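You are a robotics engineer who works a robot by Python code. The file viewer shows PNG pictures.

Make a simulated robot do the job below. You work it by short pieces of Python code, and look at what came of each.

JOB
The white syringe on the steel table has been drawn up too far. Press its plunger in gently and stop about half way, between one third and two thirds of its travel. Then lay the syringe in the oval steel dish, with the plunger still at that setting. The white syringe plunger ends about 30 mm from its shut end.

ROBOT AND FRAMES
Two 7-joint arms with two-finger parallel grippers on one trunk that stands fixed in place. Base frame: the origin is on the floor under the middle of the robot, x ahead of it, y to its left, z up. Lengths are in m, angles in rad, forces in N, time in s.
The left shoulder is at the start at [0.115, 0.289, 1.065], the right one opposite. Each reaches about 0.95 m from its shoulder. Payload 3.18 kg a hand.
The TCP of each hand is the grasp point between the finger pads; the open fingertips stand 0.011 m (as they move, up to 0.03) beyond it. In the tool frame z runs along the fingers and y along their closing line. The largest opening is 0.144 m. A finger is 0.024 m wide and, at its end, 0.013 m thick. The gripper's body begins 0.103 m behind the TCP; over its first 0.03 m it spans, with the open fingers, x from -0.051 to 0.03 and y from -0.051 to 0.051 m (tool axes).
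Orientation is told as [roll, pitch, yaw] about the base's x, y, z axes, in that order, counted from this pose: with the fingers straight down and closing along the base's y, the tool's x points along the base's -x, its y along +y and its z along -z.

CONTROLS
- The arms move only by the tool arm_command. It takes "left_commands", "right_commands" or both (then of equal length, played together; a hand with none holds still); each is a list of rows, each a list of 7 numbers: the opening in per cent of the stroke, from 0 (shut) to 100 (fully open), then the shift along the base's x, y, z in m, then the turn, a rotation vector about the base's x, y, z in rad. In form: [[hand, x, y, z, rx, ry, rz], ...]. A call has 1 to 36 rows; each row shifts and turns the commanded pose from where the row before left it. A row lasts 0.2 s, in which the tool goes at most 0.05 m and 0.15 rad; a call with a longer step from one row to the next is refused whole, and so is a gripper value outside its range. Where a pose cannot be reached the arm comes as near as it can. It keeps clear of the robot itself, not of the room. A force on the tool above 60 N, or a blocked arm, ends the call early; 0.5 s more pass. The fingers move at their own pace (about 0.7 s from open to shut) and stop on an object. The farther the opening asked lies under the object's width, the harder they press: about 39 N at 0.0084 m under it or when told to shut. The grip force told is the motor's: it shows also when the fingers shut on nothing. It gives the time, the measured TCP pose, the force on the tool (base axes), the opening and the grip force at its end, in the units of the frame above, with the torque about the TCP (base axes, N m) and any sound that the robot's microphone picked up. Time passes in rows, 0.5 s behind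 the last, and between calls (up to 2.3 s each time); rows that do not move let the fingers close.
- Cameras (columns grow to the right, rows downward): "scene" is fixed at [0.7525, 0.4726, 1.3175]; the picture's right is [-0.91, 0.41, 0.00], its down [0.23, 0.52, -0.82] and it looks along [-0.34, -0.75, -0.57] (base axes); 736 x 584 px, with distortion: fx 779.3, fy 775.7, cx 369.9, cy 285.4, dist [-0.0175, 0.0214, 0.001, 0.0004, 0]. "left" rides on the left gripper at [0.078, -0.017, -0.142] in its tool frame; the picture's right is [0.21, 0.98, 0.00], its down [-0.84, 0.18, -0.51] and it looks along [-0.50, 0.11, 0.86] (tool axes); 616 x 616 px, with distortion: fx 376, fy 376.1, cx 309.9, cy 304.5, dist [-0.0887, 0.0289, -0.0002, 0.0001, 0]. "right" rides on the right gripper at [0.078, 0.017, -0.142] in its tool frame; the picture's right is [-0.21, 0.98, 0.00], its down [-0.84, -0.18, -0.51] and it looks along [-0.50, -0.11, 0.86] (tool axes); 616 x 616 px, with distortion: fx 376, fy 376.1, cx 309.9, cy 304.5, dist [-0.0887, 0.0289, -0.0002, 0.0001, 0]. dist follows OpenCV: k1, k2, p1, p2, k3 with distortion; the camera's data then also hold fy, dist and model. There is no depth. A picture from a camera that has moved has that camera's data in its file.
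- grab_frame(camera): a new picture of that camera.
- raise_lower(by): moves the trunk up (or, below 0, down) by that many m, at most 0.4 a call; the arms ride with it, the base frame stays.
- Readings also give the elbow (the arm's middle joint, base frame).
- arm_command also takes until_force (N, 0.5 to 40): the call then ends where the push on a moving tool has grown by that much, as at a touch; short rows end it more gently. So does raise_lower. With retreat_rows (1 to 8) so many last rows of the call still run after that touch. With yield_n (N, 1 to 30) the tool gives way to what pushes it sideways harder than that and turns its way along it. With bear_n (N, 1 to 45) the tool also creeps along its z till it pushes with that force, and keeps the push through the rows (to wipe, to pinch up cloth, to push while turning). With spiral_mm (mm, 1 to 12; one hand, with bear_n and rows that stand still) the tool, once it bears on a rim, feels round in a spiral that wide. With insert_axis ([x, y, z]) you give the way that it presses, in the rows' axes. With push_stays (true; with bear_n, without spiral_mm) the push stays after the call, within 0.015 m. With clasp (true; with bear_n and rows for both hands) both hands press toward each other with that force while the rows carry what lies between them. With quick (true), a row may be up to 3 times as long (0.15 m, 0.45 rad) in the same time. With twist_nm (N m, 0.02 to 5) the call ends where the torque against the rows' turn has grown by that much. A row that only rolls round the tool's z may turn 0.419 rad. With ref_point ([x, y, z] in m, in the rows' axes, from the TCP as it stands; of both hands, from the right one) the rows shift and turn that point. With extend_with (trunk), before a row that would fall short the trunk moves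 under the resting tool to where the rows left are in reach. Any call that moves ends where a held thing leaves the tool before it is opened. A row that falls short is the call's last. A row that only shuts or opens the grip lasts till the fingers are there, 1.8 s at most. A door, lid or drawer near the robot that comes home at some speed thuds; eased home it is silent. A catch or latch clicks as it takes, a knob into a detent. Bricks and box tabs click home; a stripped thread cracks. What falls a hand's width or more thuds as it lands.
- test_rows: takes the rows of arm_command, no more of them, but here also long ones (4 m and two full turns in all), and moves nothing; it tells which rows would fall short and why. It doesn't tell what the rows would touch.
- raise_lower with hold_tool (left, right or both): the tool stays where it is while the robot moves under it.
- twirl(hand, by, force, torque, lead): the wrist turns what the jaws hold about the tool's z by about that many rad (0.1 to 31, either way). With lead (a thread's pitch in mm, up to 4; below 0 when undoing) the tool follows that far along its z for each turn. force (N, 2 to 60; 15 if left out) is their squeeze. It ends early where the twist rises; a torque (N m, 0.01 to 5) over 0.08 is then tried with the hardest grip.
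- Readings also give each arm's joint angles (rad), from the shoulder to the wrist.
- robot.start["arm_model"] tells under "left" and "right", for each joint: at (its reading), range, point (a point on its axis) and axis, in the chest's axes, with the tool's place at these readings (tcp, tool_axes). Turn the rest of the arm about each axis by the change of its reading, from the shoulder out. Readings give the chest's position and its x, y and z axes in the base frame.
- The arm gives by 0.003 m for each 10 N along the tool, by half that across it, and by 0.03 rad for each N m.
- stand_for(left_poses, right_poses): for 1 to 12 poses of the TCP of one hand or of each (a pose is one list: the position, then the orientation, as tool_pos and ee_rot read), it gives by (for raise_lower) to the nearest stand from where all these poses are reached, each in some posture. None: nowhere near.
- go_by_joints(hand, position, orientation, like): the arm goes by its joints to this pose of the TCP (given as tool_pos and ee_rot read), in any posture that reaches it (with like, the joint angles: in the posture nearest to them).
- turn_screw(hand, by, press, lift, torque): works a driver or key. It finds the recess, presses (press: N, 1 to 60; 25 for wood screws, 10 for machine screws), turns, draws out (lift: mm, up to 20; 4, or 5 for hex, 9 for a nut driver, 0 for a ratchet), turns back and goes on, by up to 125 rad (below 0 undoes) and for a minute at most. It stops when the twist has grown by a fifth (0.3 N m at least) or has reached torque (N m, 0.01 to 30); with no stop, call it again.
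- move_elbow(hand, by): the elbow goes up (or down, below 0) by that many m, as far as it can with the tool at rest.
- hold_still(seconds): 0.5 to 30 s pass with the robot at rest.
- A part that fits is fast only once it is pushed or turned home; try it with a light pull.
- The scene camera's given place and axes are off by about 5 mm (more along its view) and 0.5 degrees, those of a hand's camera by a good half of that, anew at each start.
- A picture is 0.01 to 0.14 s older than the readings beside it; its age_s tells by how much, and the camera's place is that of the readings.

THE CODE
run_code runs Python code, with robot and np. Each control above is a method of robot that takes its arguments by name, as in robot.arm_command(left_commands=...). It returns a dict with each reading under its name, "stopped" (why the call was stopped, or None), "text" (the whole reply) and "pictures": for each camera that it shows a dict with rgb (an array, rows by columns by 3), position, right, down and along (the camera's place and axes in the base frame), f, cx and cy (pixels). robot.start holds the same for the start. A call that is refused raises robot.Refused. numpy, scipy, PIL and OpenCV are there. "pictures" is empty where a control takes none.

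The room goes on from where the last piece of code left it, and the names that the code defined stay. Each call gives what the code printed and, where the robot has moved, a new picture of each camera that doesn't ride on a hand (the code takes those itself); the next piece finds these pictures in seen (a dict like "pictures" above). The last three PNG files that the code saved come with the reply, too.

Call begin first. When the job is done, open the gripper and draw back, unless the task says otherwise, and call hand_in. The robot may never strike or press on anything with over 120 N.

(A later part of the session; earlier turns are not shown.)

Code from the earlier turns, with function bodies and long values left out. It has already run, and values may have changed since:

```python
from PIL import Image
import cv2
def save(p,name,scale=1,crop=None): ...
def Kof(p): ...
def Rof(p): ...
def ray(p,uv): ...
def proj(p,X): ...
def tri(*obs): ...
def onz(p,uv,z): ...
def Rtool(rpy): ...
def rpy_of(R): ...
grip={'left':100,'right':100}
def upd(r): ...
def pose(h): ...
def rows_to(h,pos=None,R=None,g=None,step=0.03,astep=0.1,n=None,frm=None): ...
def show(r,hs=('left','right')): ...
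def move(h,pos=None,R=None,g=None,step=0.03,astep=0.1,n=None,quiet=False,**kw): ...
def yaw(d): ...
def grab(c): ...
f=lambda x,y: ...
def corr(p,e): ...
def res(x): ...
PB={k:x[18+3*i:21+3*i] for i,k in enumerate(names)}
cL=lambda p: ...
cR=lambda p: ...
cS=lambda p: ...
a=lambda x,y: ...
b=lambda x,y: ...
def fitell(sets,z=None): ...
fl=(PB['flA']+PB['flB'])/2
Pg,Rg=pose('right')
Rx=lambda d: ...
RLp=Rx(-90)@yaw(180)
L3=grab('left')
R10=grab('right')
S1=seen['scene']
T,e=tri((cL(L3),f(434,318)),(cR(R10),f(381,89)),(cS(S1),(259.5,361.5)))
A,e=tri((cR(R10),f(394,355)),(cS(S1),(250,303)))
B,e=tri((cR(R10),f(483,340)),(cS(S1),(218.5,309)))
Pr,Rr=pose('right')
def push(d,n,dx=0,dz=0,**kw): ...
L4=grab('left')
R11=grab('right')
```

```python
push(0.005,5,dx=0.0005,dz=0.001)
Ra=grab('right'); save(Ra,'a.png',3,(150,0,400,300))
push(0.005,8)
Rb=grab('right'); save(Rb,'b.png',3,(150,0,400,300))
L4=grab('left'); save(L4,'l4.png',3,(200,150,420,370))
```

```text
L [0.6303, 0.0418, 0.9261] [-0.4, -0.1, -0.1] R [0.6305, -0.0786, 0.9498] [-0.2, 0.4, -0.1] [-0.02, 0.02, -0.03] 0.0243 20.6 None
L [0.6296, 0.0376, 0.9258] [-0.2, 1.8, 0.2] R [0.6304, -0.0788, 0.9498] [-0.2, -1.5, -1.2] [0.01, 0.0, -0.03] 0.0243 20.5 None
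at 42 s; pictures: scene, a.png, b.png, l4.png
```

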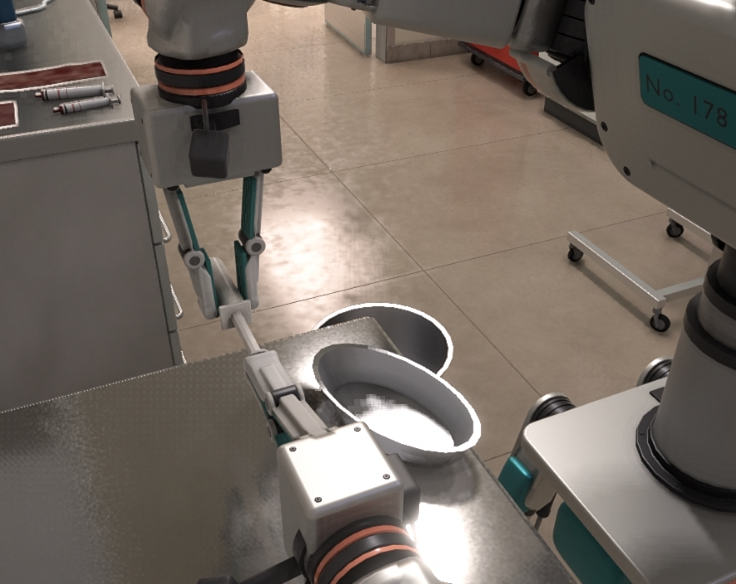

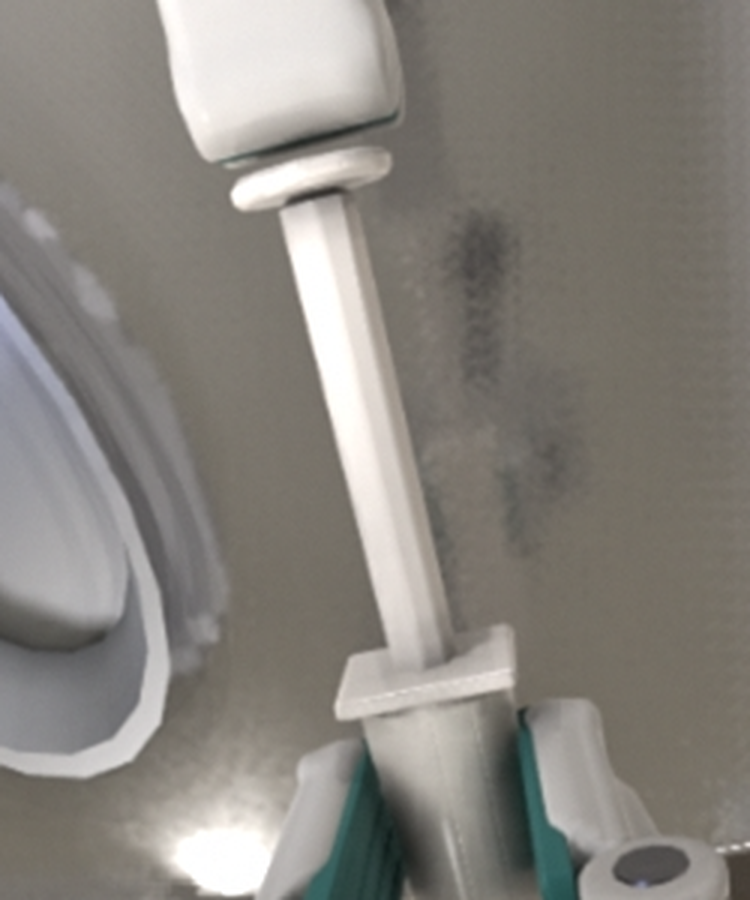

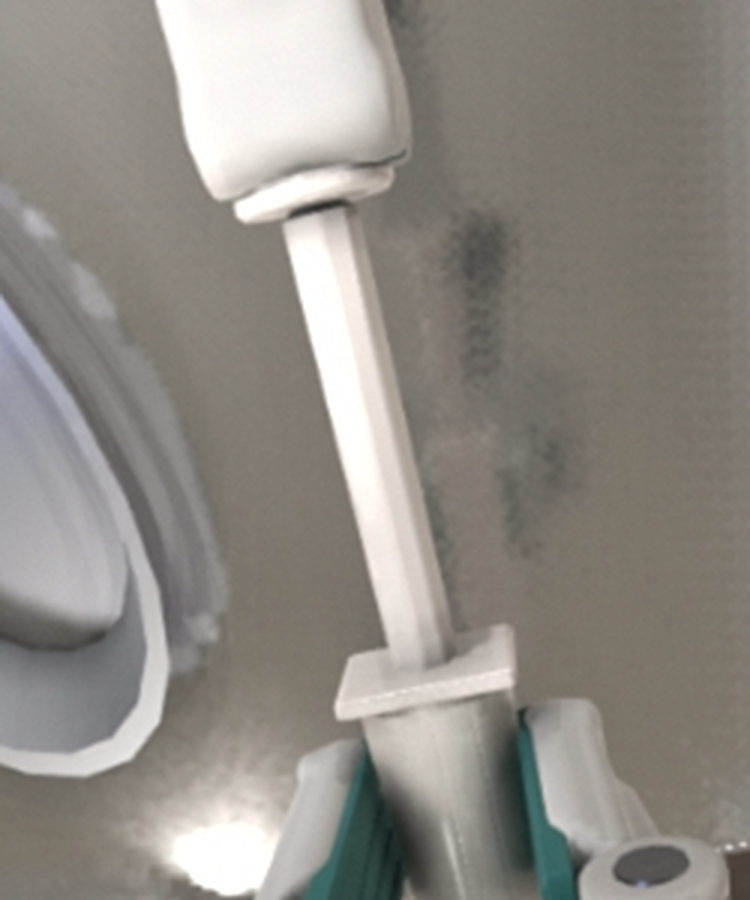

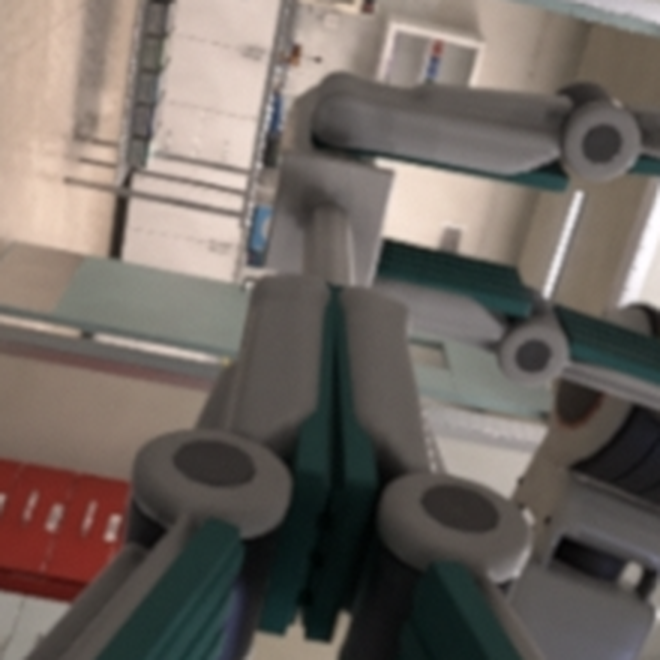

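```python
push(0.014,20)
Rb=grab('right'); save(Rb,'b.png',3,(150,0,400,300))
L4=grab('left'); save(L4,'l4.png',3,(200,150,420,370))
```

```text
L [0.6306, 0.0218, 0.9249] [0.2, 2.2, -1.7] R [0.6305, -0.0791, 0.9496] [-0.4, -1.8, -0.1] [-0.05, 0.0, 0.02] 0.0243 20.8 None
at 47 s; pictures: scene, b.png, l4.png
```

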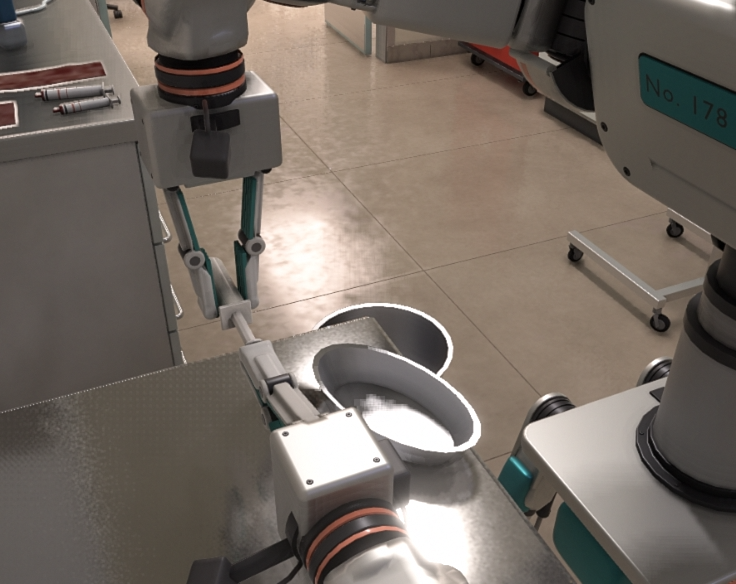

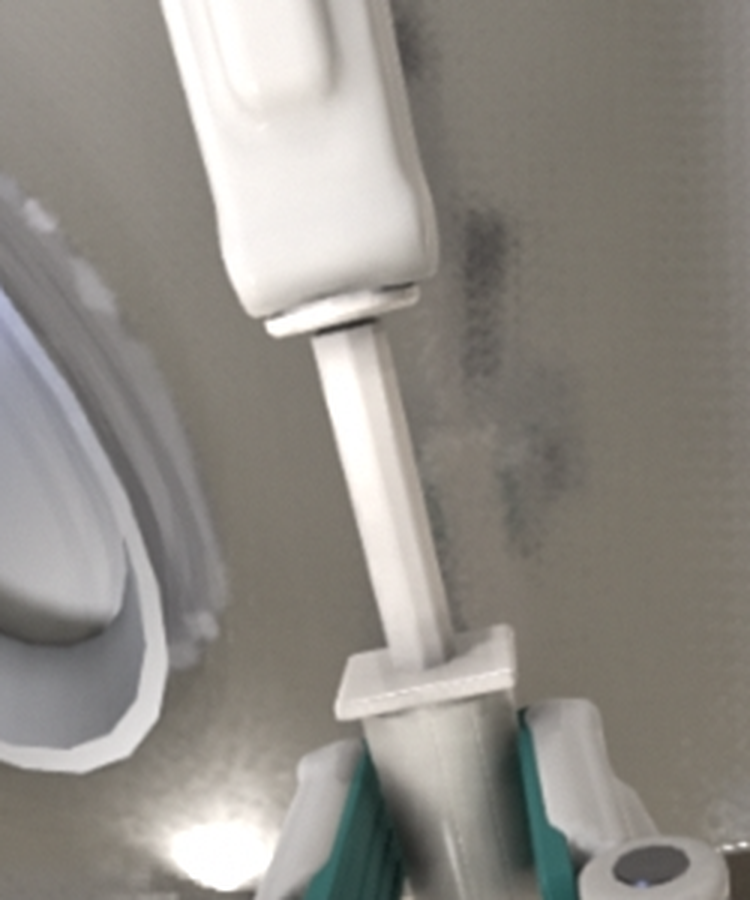

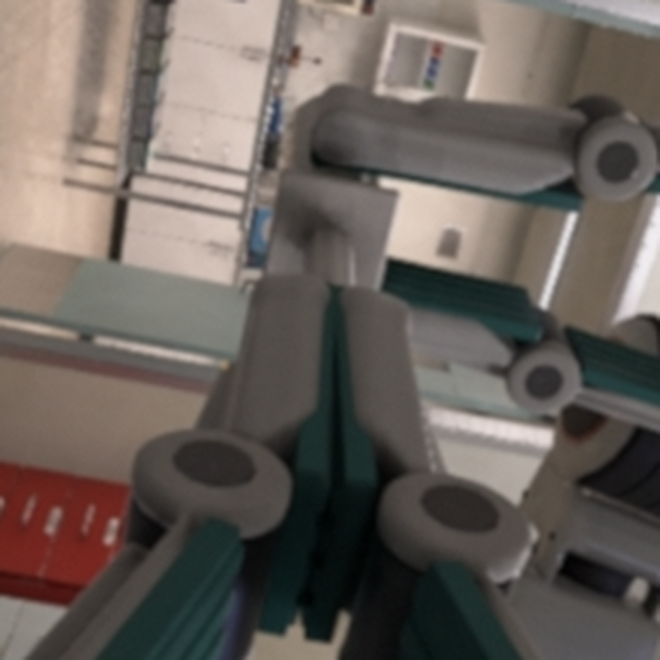

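```python
Pr,Rr=pose('right')
def along(p,uv,zt):
    o,d=ray(cR(p),uv);o=Rr.T@(o-Pr);d=Rr.T@d;return o+d*(zt-o[2])/d[2]
c3=lambda x,y:(150+x/3-.5,y/3-.5)
for nm,pts in dict(start=[(231,197),(392,160)],now=[(265,325),(419,293)]).items():
    q=[along(Rb,c3(*k),0.0246) for k in pts];print(nm,(q[0]+q[1])/2,np.linalg.norm(q[0]-q[1]))
print('flange rear top', along(Rb,c3(338,708),0.012),along(Rb,c3(515,672),0.012),'rear bottom',along(Rb,c3(350,657),0.037),along(Rb,c3(510,626),0.037))
push(0.012,18)
Rb=grab('right'); save(Rb,'b.png',3,(150,0,400,300))
```

```text
start [ 0.0913 -0.0004  0.0246] 0.02143768736024122
now [ 0.0755 -0.0005  0.0246] 0.02131271149055502
flange rear top [ 0.0249 -0.0132  0.012 ] [0.0249 0.013  0.012 ] rear bottom [ 0.0248 -0.0141  0.037 ] [0.0245 0.0128 0.037 ]
L [0.6302, 0.0121, 0.9252] [0.1, 0.7, 1.2] R [0.6305, -0.0791, 0.9498] [0.6, -0.4, 0.8] [-0.02, 0.02, 0.0] 0.0243 20.1 None
at 51 s; pictures: scene, b.png
```

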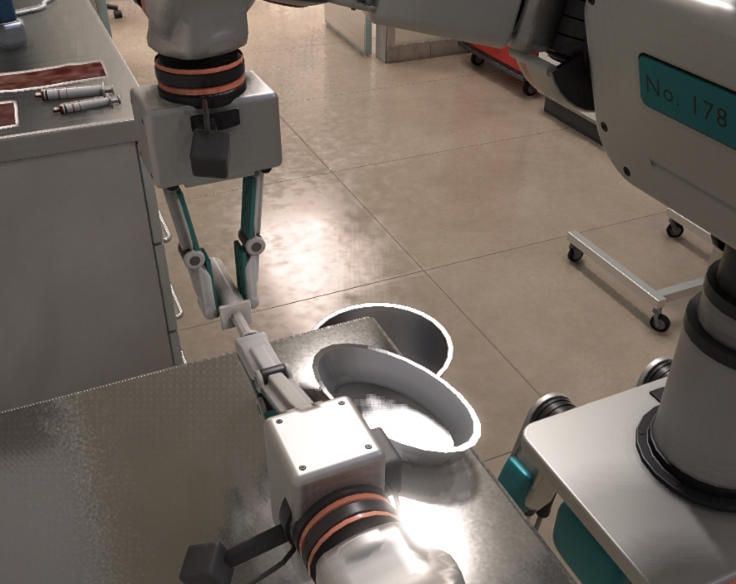

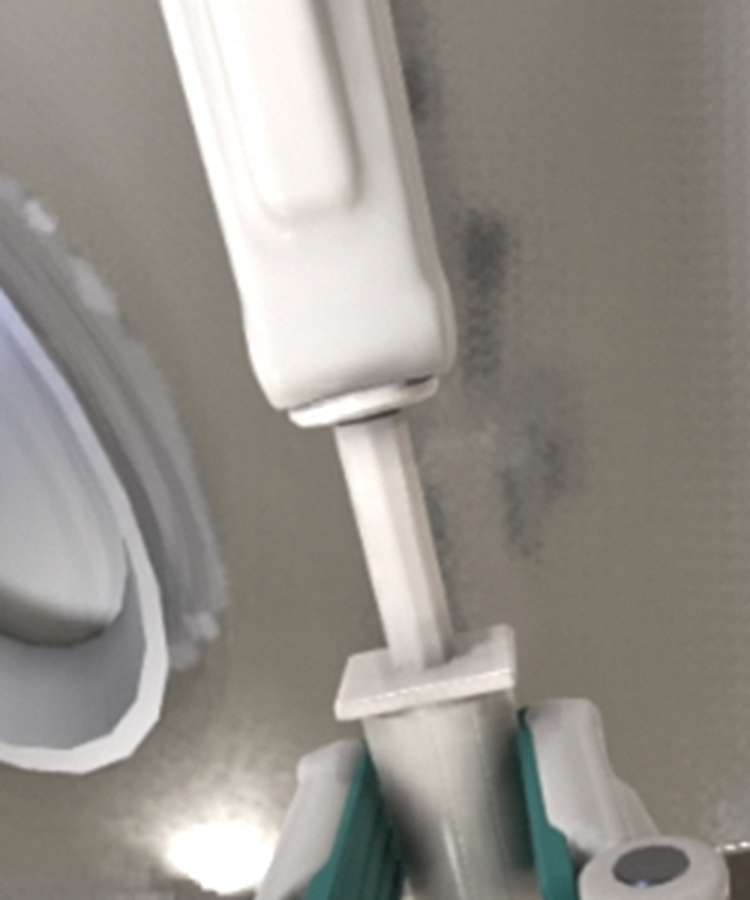

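```python
def disc(p,pts):
    q=[along(p,c3(*k),0.0246) for k in pts];c=(q[0]+q[1])/2;print('disc',c,np.linalg.norm(q[0]-q[1]),'pushed',0.0913-c[0],'free rod',c[0]-0.0015-0.0248)
disc(Rb,[(289,417),(439,385)])
```

```text
disc [ 0.0637 -0.0005  0.0246] 0.02149473930474455 pushed 0.02763448224013644 free rod 0.03736551775986356
at 51 s; pictures: none, as the robot has not moved
```

```python
push(0.003,6)
Rb=grab('right'); save(Rb,'a.png',3,(150,0,400,300))
push(-0.03,8)
Rc=grab('right'); save(Rc,'b.png',3,(150,0,400,300))
```

```text
L [0.6295, 0.0077, 0.9261] [1.0, 1.2, -0.2] R [0.6305, -0.0791, 0.9497] [-0.4, -0.4, -0.8] [-0.05, -0.01, 0.03] 0.0243 20.9 None
L [0.6304, 0.0375, 0.9246] [0.4, -0.1, -0.9] R [0.6307, -0.0789, 0.9497] [0.4, 0.1, 0.3] [-0.03, 0.01, -0.03] 0.0243 20.1 None
at 56 s; pictures: scene, a.png, b.png
```

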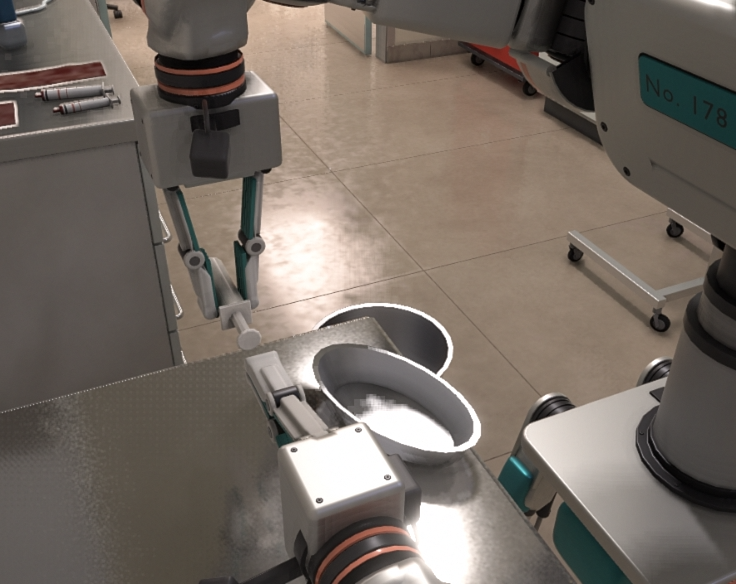

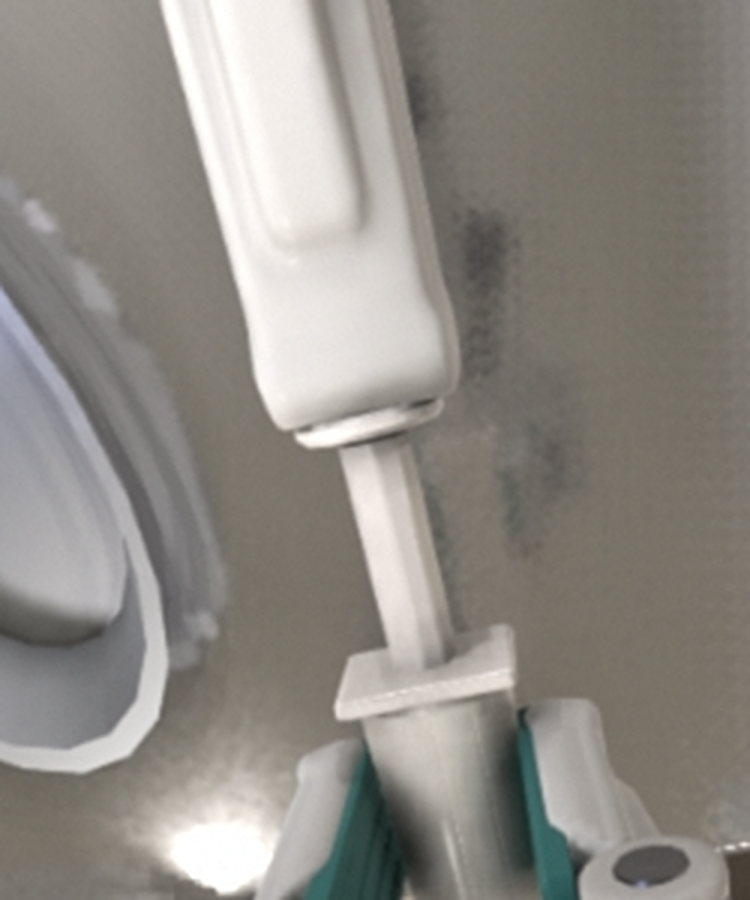

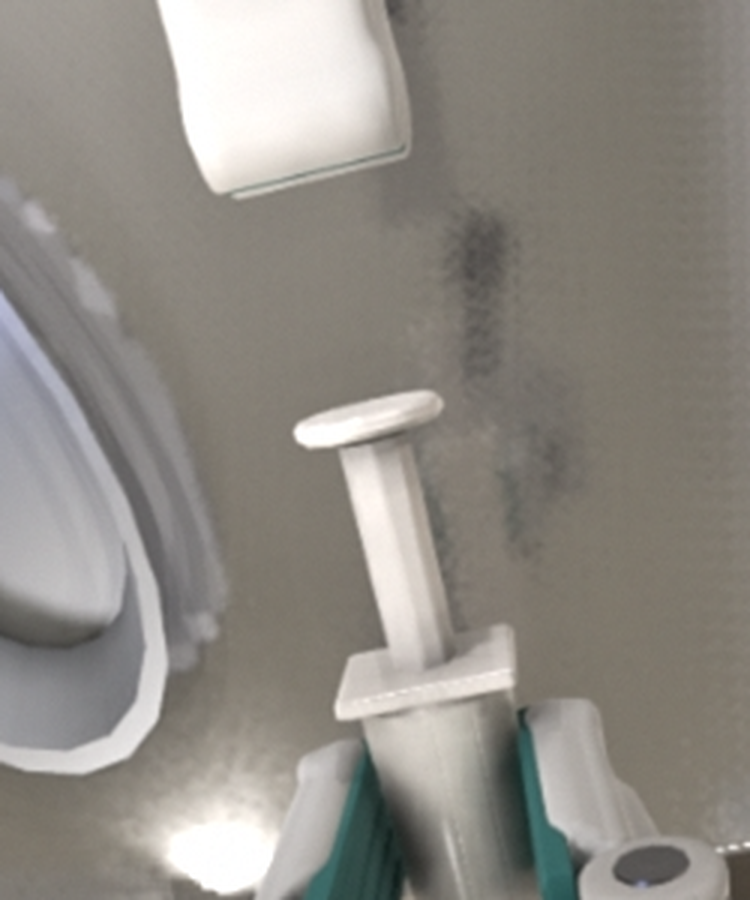

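```python
disc(Rc,[(294,435),(444,403)])
move('left',[0.63,0.14,0.96],None,step=0.02)
move('left',[0.58,0.29,1.04],Rx(-45)@yaw(140),step=0.02,astep=0.1)
DC=np.array([0.505,-0.0037]);da=np.radians(112.6);du=np.array([np.cos(da),np.sin(da)])
tp=DC+0.003*du
rows=rows_to('right',[tp[0],tp[1],0.92],yaw(112.6-180),step=0.015,astep=0.06)
print(robot.test_rows(right_commands=rows+[[12.5,0,0,-0.085,0,0,0]])['text'])
move('right',[tp[0],tp[1],0.92],yaw(112.6-180),step=0.015,astep=0.06)
upd(robot.hold_still(seconds=0.5))
R12=grab('right'); save(R12,'r12.png',1.5)
```

```text
disc [ 0.0614 -0.0003  0.0246] 0.021608162547418954 pushed 0.029891247803608467 free rod 0.035108752196391535
t 57.3 stopped None
left [0.6281, 0.1416, 0.9615] [1.568, 0.002, 3.142] F [-0.6, 0.3, 0.1] M [0.01, -0.01, 0.0] gap 0.0 27.4 q [1.37, 0.909, -1.101, 1.597, -0.658, 1.134, -0.246] el [0.3327, 0.5604, 0.9546]
  > left joints allow a turn about the tool's z of: [2.967, -4.014]
t 60.1 stopped None
left [0.5813, 0.2872, 1.0383] [0.656, 0.47, 2.612] F [1.2, -0.2, 0.2] M [-0.01, 0.02, 0.0] gap 0.0 27.0 q [1.974, 1.119, -1.255, 1.655, -1.414, 1.794, -0.593] el [0.3021, 0.601, 1.0893]
  > left joints allow a turn about the tool's z of: [2.269, -3.665]
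every row is in reach
t 62.9 stopped None
right [0.5047, -0.0012, 0.9204] [0.0, -0.002, -1.183] F [-0.3, 0.0, 0.1] M [-0.01, 0.01, 0.03] gap 0.0243 20.0 q [2.053, 0.209, -1.457, 1.756, -2.094, 2.079, -1.098] el [0.4735, -0.3325, 1.1257]
  > right joints allow a turn about the tool's z of: [4.538, -1.92]
at 63 s; pictures: scene, r12.png
```

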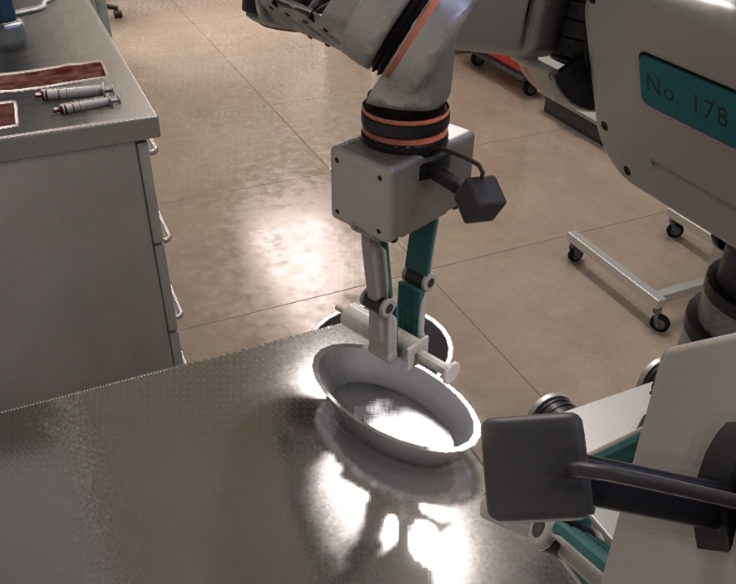

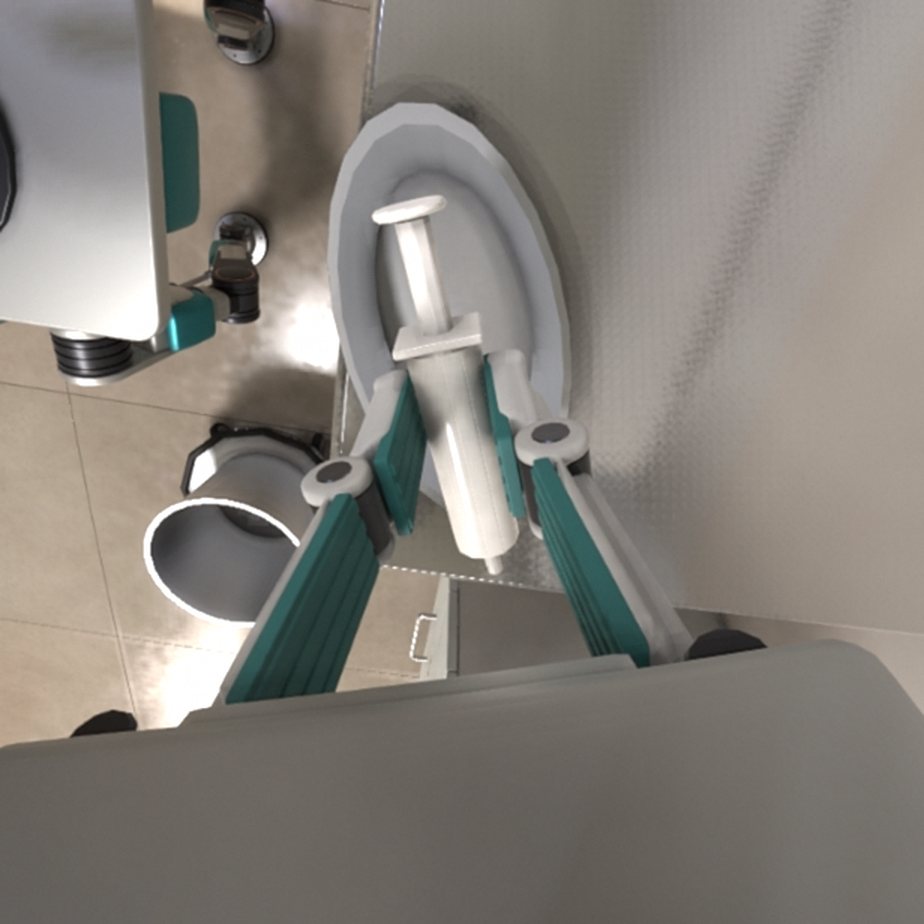

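```python
move('right',[tp[0],tp[1],0.872],yaw(112.6-180),step=0.008)
upd(robot.hold_still(seconds=0.5))
R13=grab('right')
def ell(a_,b_,z,c=DC):
    t=np.linspace(0,2*np.pi,48,endpoint=False);dv=np.array([-du[1],du[0]])
    return np.c_[c+np.outer(a_*np.cos(t),du)+np.outer(b_*np.sin(t),dv),np.full(len(t),z)]
def over(p,name,sc=2.5,crop=(170,20,450,420)):
    im=np.array(Image.fromarray(p['rgb']).crop(crop).resize((int((crop[2]-crop[0])*sc),int((crop[3]-crop[1])*sc)),Image.LANCZOS))
    for pts,col in((ell(0.0872,0.0453,0.8302),(255,0,0)),(ell(0.0686,0.0353,0.798),(0,255,0))):
        for q in proj(p,pts): cv2.circle(im,(int((q[0]+.5-crop[0])*sc),int((q[1]+.5-crop[1])*sc)),2,col,-1)
    Image.fromarray(im).save(name)
over(cR(R12),'a.png');over(cR(R13),'b.png');print(pose('right'))
```

```text
t 65.3 stopped None
right [0.5044, -0.0022, 0.8731] [0.001, 0.0, -1.175] F [0.3, 0.7, 0.0] M [-0.01, -0.02, -0.01] gap 0.0243 20.0 q [1.97, 0.218, -1.487, 1.794, -2.154, 2.028, -1.061] el [0.4756, -0.3363, 1.0988]
  > right joints allow a turn about the tool's z of: [4.538, -1.92]
(array([ 0.5045, -0.0021,  0.8729]), array([[-0.3855,  0.9227,  0.0017],
       [ 0.9227,  0.3855, -0.0015],
       [-0.002 ,  0.001 , -1.    ]]))
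at 66 s; pictures: scene, a.png, b.png
```

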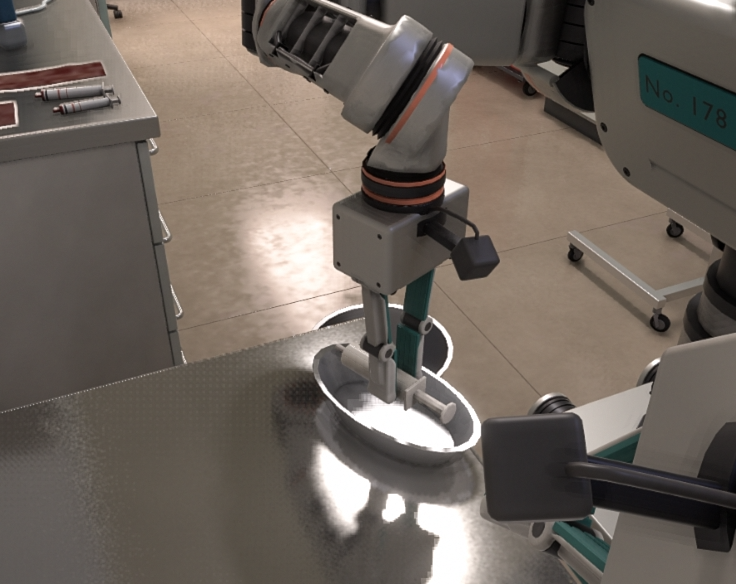

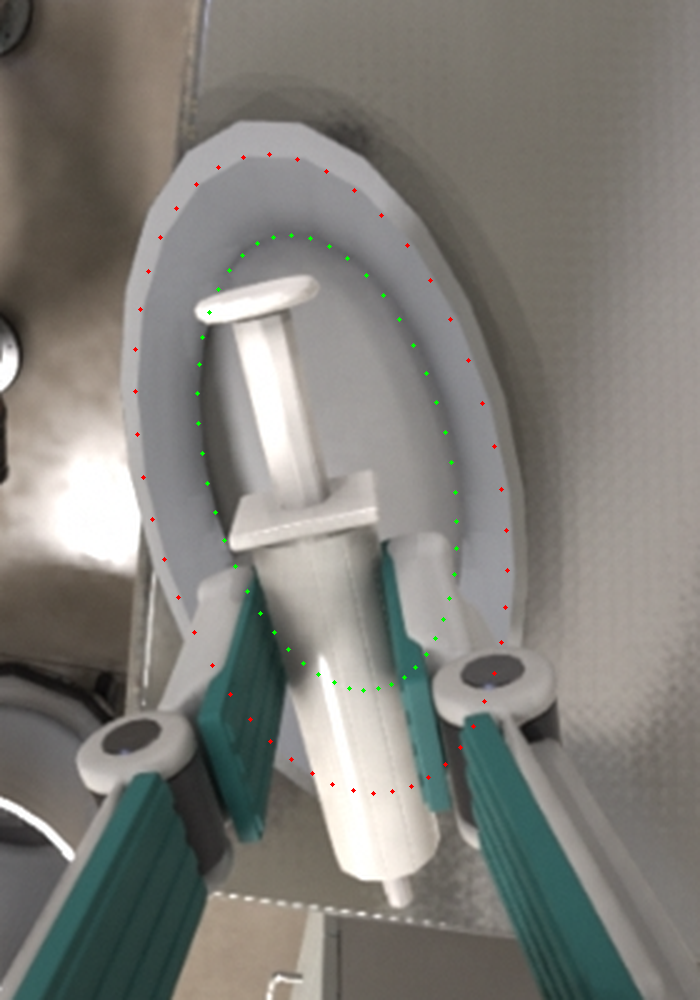

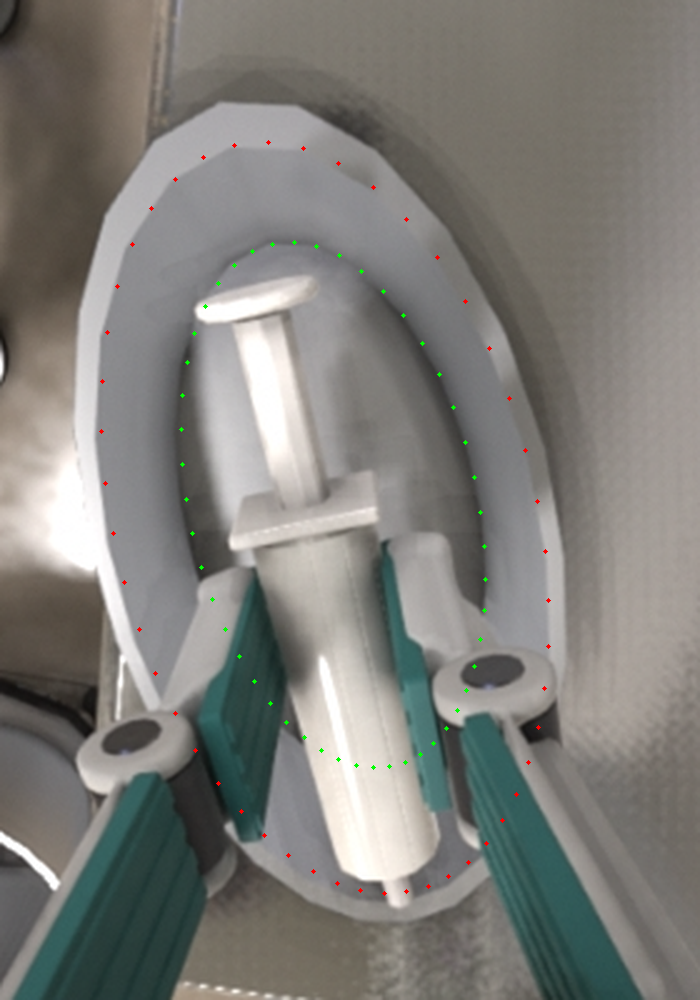

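```python
move('right',[tp[0],tp[1],0.846],None,step=0.003)
r=upd(robot.hold_still(seconds=0.5));show(r,('right',))
R14=grab('right');over(cR(R14),'b.png',crop=(150,20,470,460),sc=2.3)
```

```text
t 68.0 stopped None
right [0.5024, -0.0014, 0.8472] [0.001, -0.002, -1.175] F [-0.4, -0.3, 0.1] M [-0.03, -0.01, 0.01] gap 0.0243 20.4 q [1.927, 0.218, -1.515, 1.806, -2.182, 1.988, -1.033] el [0.4777, -0.3358, 1.0771]
  > right joints allow a turn about the tool's z of: [4.363, -2.094]
t 68.5 stopped None
right [0.5025, -0.0014, 0.8471] [0.001, -0.002, -1.175] F [-0.5, 0.3, 0.0] M [0.02, -0.01, 0.01] gap 0.0243 20.3 q [1.925, 0.218, -1.515, 1.806, -2.183, 1.988, -1.033] el [0.4777, -0.3358, 1.0771]
at 68 s; pictures: scene, b.png
```

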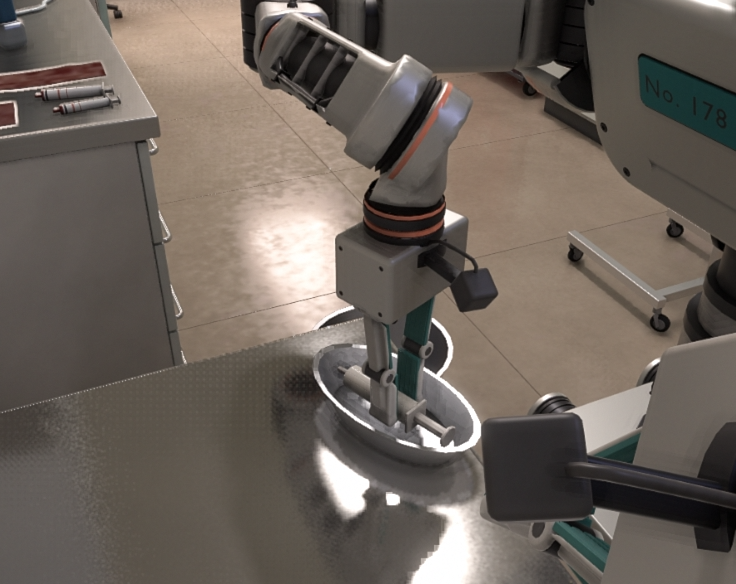

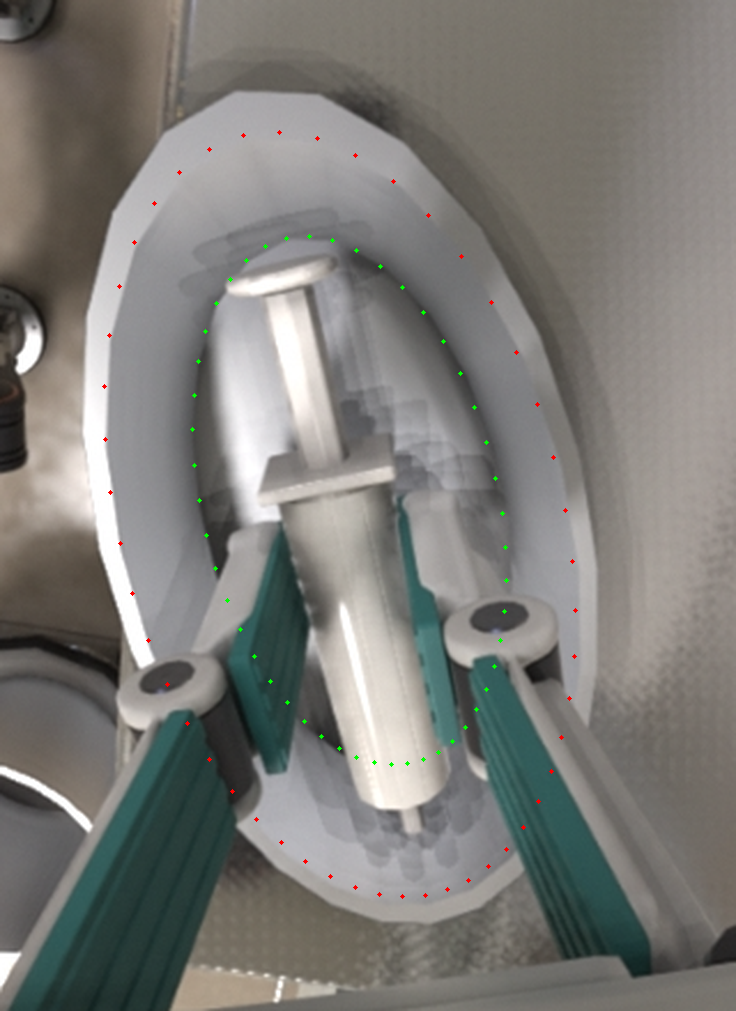

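```python
rows=[[12.5,0.0004,0.0001,-0.001,0,0,0]]*3+[[12.5,0,0,-0.0008,0,0,0]]*13
r=upd(robot.arm_command(right_commands=rows,until_force=2.0));show(r,('right',))
r=upd(robot.hold_still(seconds=1.0));show(r,('right',))
R15=grab('right');over(cR(R15),'b.png',crop=(150,20,470,460),sc=2.3)
```

```text
t 71.2 stopped stopped in row 11 (right hand): the force on the tool changed by as much as was asked; the commanded pose now lies on the row's line, as far along as the tool got
right [0.504, -0.0017, 0.8375] [0.001, -0.002, -1.175] F [0.8, 0.1, 0.1] M [0.0, -0.01, 0.01] gap 0.0243 20.1 q [1.915, 0.22, -1.525, 1.805, -2.19, 1.974, -1.03] el [0.4792, -0.3358, 1.0741]
  > right joints allow a turn about the tool's z of: [4.363, -2.094]
  > stopped in row 11 (right hand): the force on the tool changed by as much as was asked; the commanded pose now lies on the row's line, as far along as the tool got
t 72.2 stopped None
right [0.504, -0.0017, 0.8375] [0.001, -0.002, -1.175] F [0.3, -0.1, 0.5] M [-0.02, 0.01, 0.01] gap 0.0243 20.1 q [1.913, 0.22, -1.525, 1.805, -2.19, 1.974, -1.03] el [0.4792, -0.3358, 1.0741]
at 72 s; pictures: scene, b.png
```

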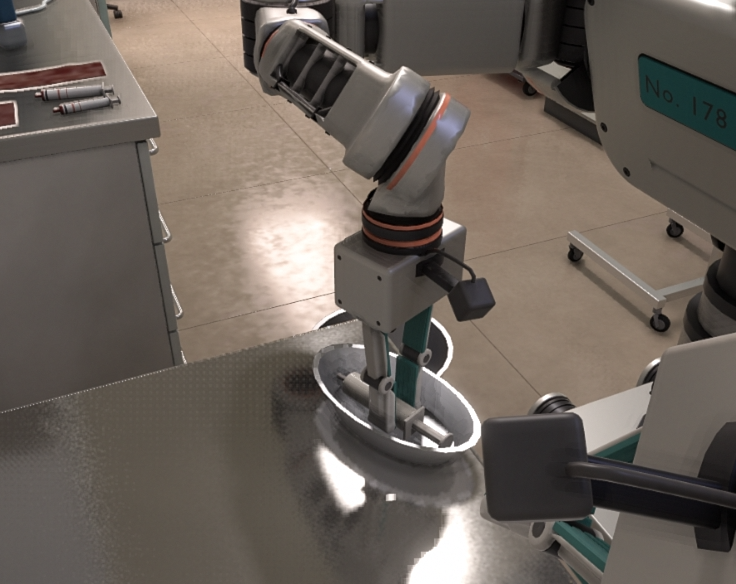

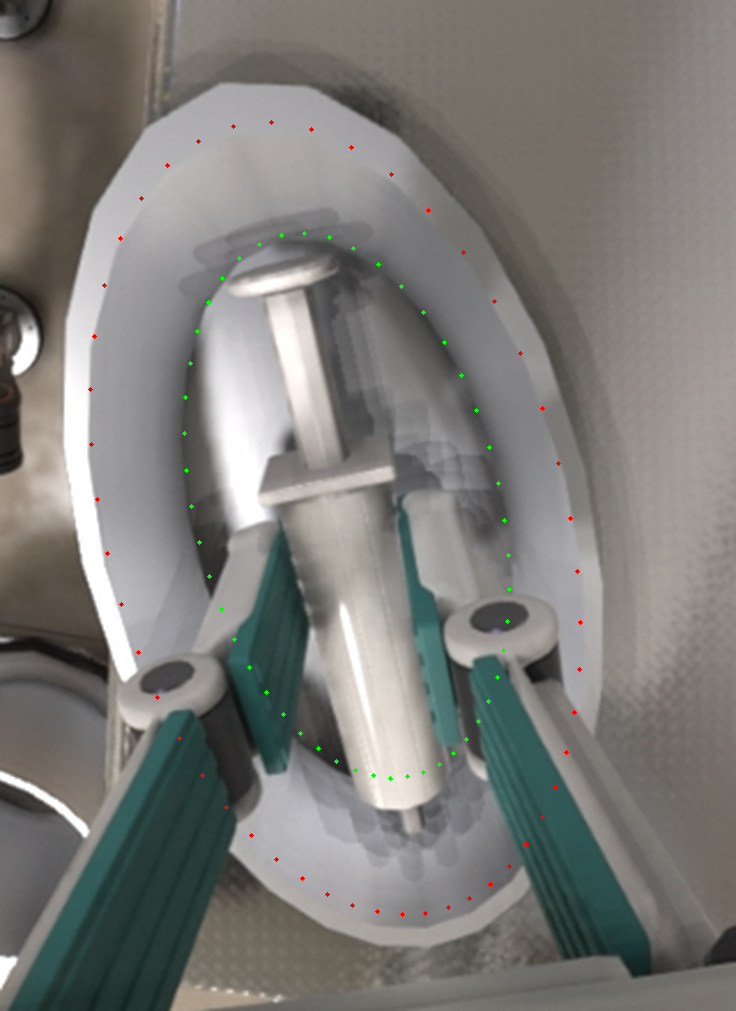

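```python
rows=[[g,0,0,0,0,0,0] for g in (16,19,22,24,24)];grip['right']=24
r=upd(robot.arm_command(right_commands=rows));show(r,('right',))
R16=grab('right');over(cR(R16),'a.png',crop=(150,20,470,460),sc=2.3)
if r['right_finger_gap']>0.03:
    move('right',pose('right')[0]+[0,0,0.05],None,step=0.005)
    R17=grab('right');over(cR(R17),'b.png',crop=(150,20,470,460),sc=2.3)
```

```text
t 73.8 stopped None
right [0.504, -0.0017, 0.8375] [0.001, -0.002, -1.175] F [-0.5, 0.2, 1.0] M [0.03, 0.02, 0.02] gap 0.0341 0.0 q [1.913, 0.22, -1.525, 1.805, -2.19, 1.974, -1.03] el [0.4792, -0.3358, 1.0741]
  > right joints allow a turn about the tool's z of: [4.363, -2.094]
t 76.4 stopped None
right [0.5048, -0.0, 0.8872] [0.001, 0.0, -1.175] F [-0.2, 0.4, 0.8] M [-0.01, -0.01, 0.0] gap 0.0341 0.1 q [2.004, 0.215, -1.487, 1.784, -2.122, 2.03, -1.066] el [0.4734, -0.3359, 1.1075]
  > right joints allow a turn about the tool's z of: [4.538, -1.92]
at 76 s; pictures: scene, a.png, b.png
```

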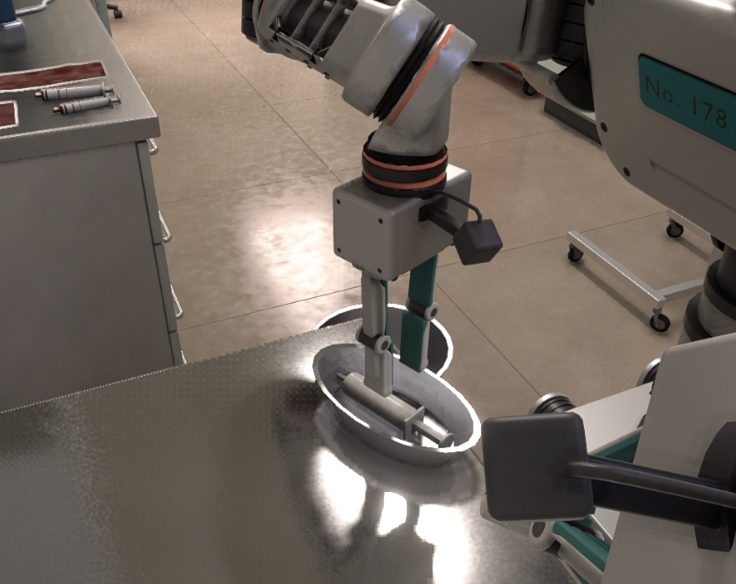

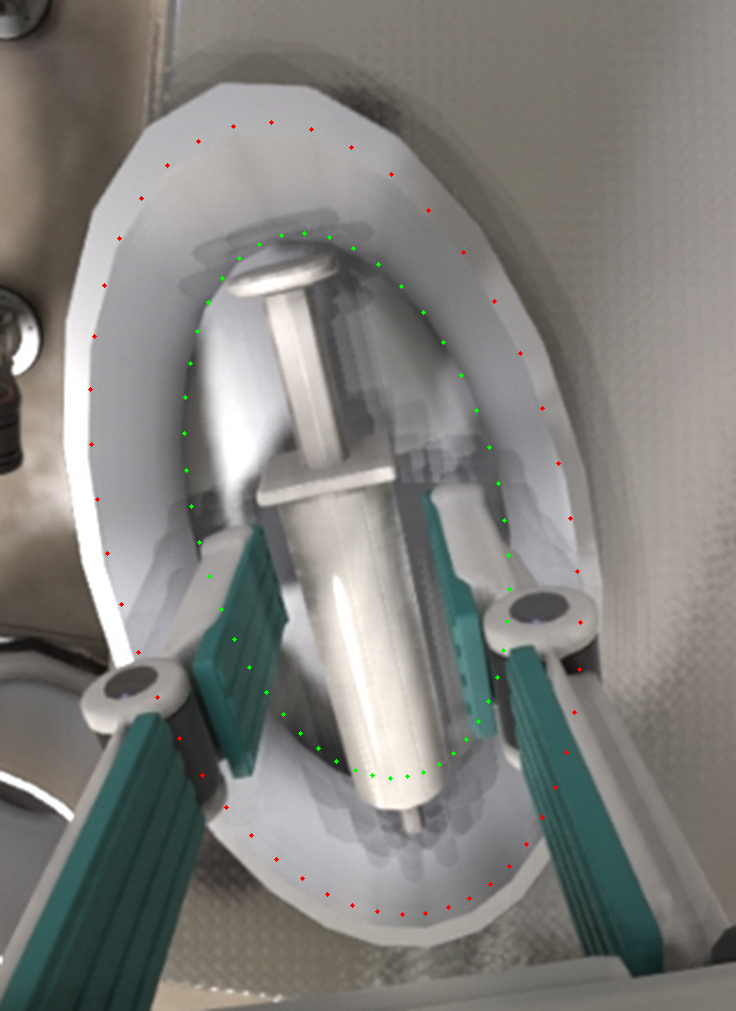

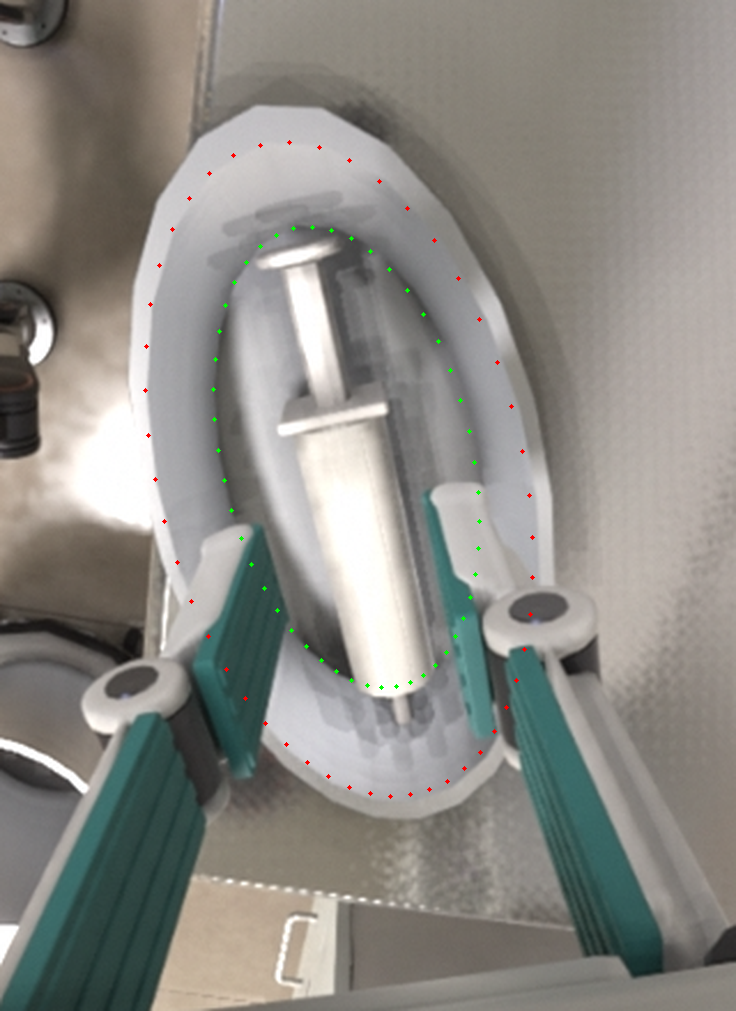

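```python
c4=lambda x,y:(150+x/2.3-.5,20+y/2.3-.5)
ax=np.r_[du,0]
d_=(onz(cR(R17),c4(256,260),0.8115)+onz(cR(R17),c4(341,243),0.8115))/2
f_=(onz(cR(R17),c4(279,426),0.824)+onz(cR(R17),c4(388,404),0.824))/2
print('free rod mm',1000*((d_-f_)@ax-0.0015))
move('right',pose('right')[0]+[0,0,0.09],None,step=0.02)
r=upd(robot.arm_command(left_commands=[[100,0,0,0,0,0,0]],right_commands=[[100,0,0,0,0,0,0]]));grip.update(left=100,right=100)
R18=grab('right');save(R18,'a.png',3,(190,60,430,340))
move('right',[0.50,-0.24,1.03],None,step=0.025)
r=upd(robot.hold_still(seconds=2));show(r)
S2=grab('scene');save(S2,'b.png',4,(290,320,500,480))
```

```text
free rod mm 35.2860186807177
t 78.0 stopped None
right [0.5041, -0.0013, 0.9773] [0.001, 0.0, -1.175] F [0.2, 0.1, -1.0] M [0.0, 0.01, 0.03] gap 0.0341 0.0 q [2.152, 0.201, -1.417, 1.698, -2.039, 2.155, -1.175] el [0.4656, -0.3296, 1.1634]
  > right joints allow a turn about the tool's z of: [4.538, -1.92]
t 81.7 stopped None
right [0.4997, -0.2403, 1.0311] [0.003, 0.001, -1.173] F [-0.1, 0.0, 0.2] M [-0.02, 0.01, -0.03] gap 0.144 0.0 q [2.335, 0.815, -1.487, 1.955, -1.962, 2.293, -1.595] el [0.3562, -0.5337, 1.1865]
  > right joints allow a turn about the tool's z of: [4.887, -1.396]
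t 83.7 stopped None
left [0.5813, 0.2872, 1.0383] [0.655, 0.47, 2.612] F [-0.7, -0.7, 0.0] M [-0.02, -0.03, -0.02] gap 0.1436 0.1 q [1.967, 1.117, -1.257, 1.651, -1.412, 1.791, -0.597] el [0.2964, 0.6032, 1.0892]
right [0.501, -0.2403, 1.0305] [0.001, 0.0, -1.175] F [0.4, 0.0, -0.7] M [-0.02, -0.01, 0.01] gap 0.144 0.3 q [2.335, 0.813, -1.491, 1.951, -1.963, 2.295, -1.599] el [0.3621, -0.5334, 1.186]
at 84 s; pictures: scene, a.png, b.png
```

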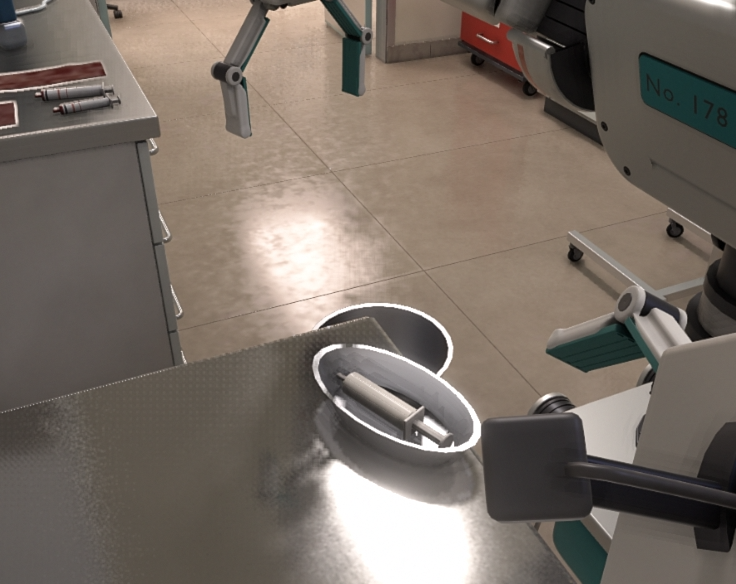

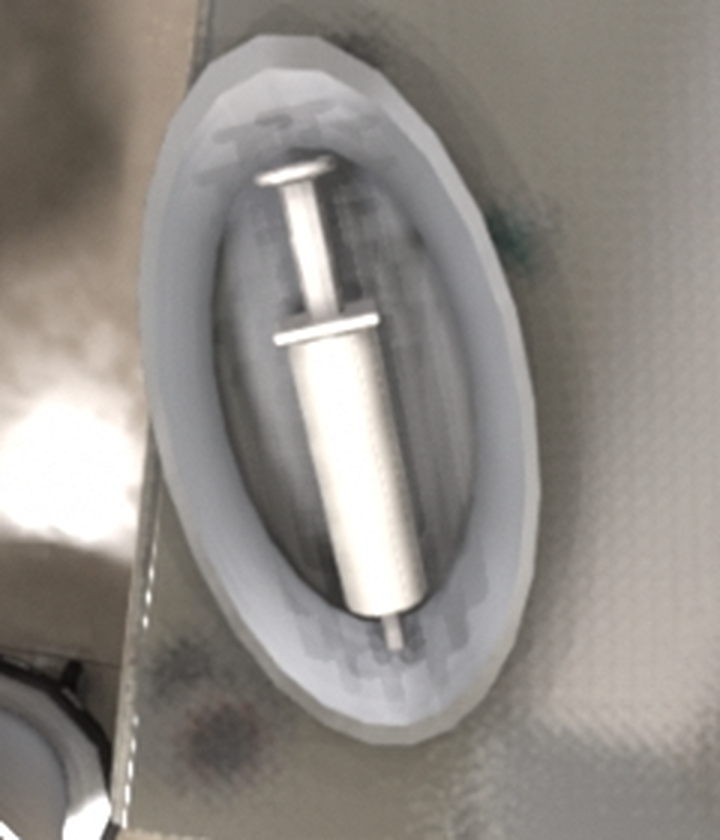

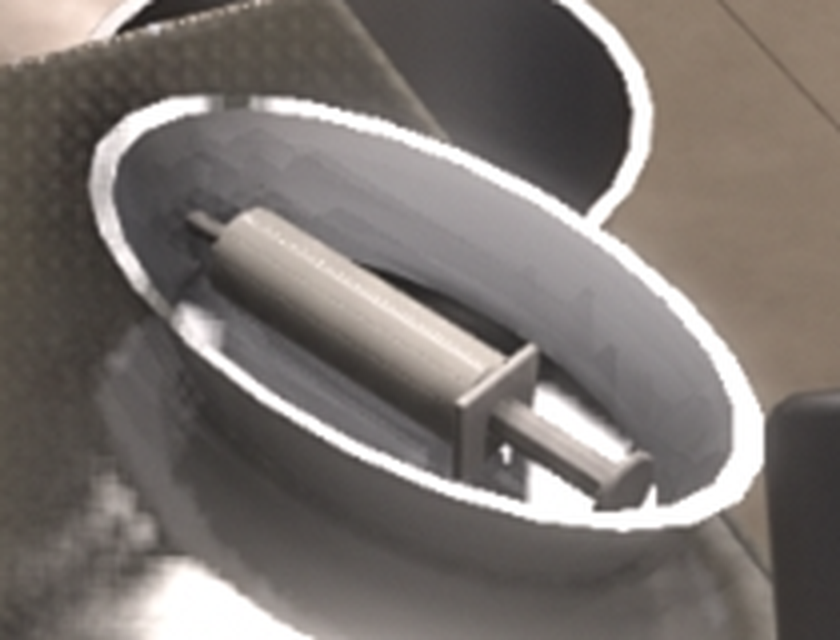

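Request:
hand_in()

```text
Handed in.
```

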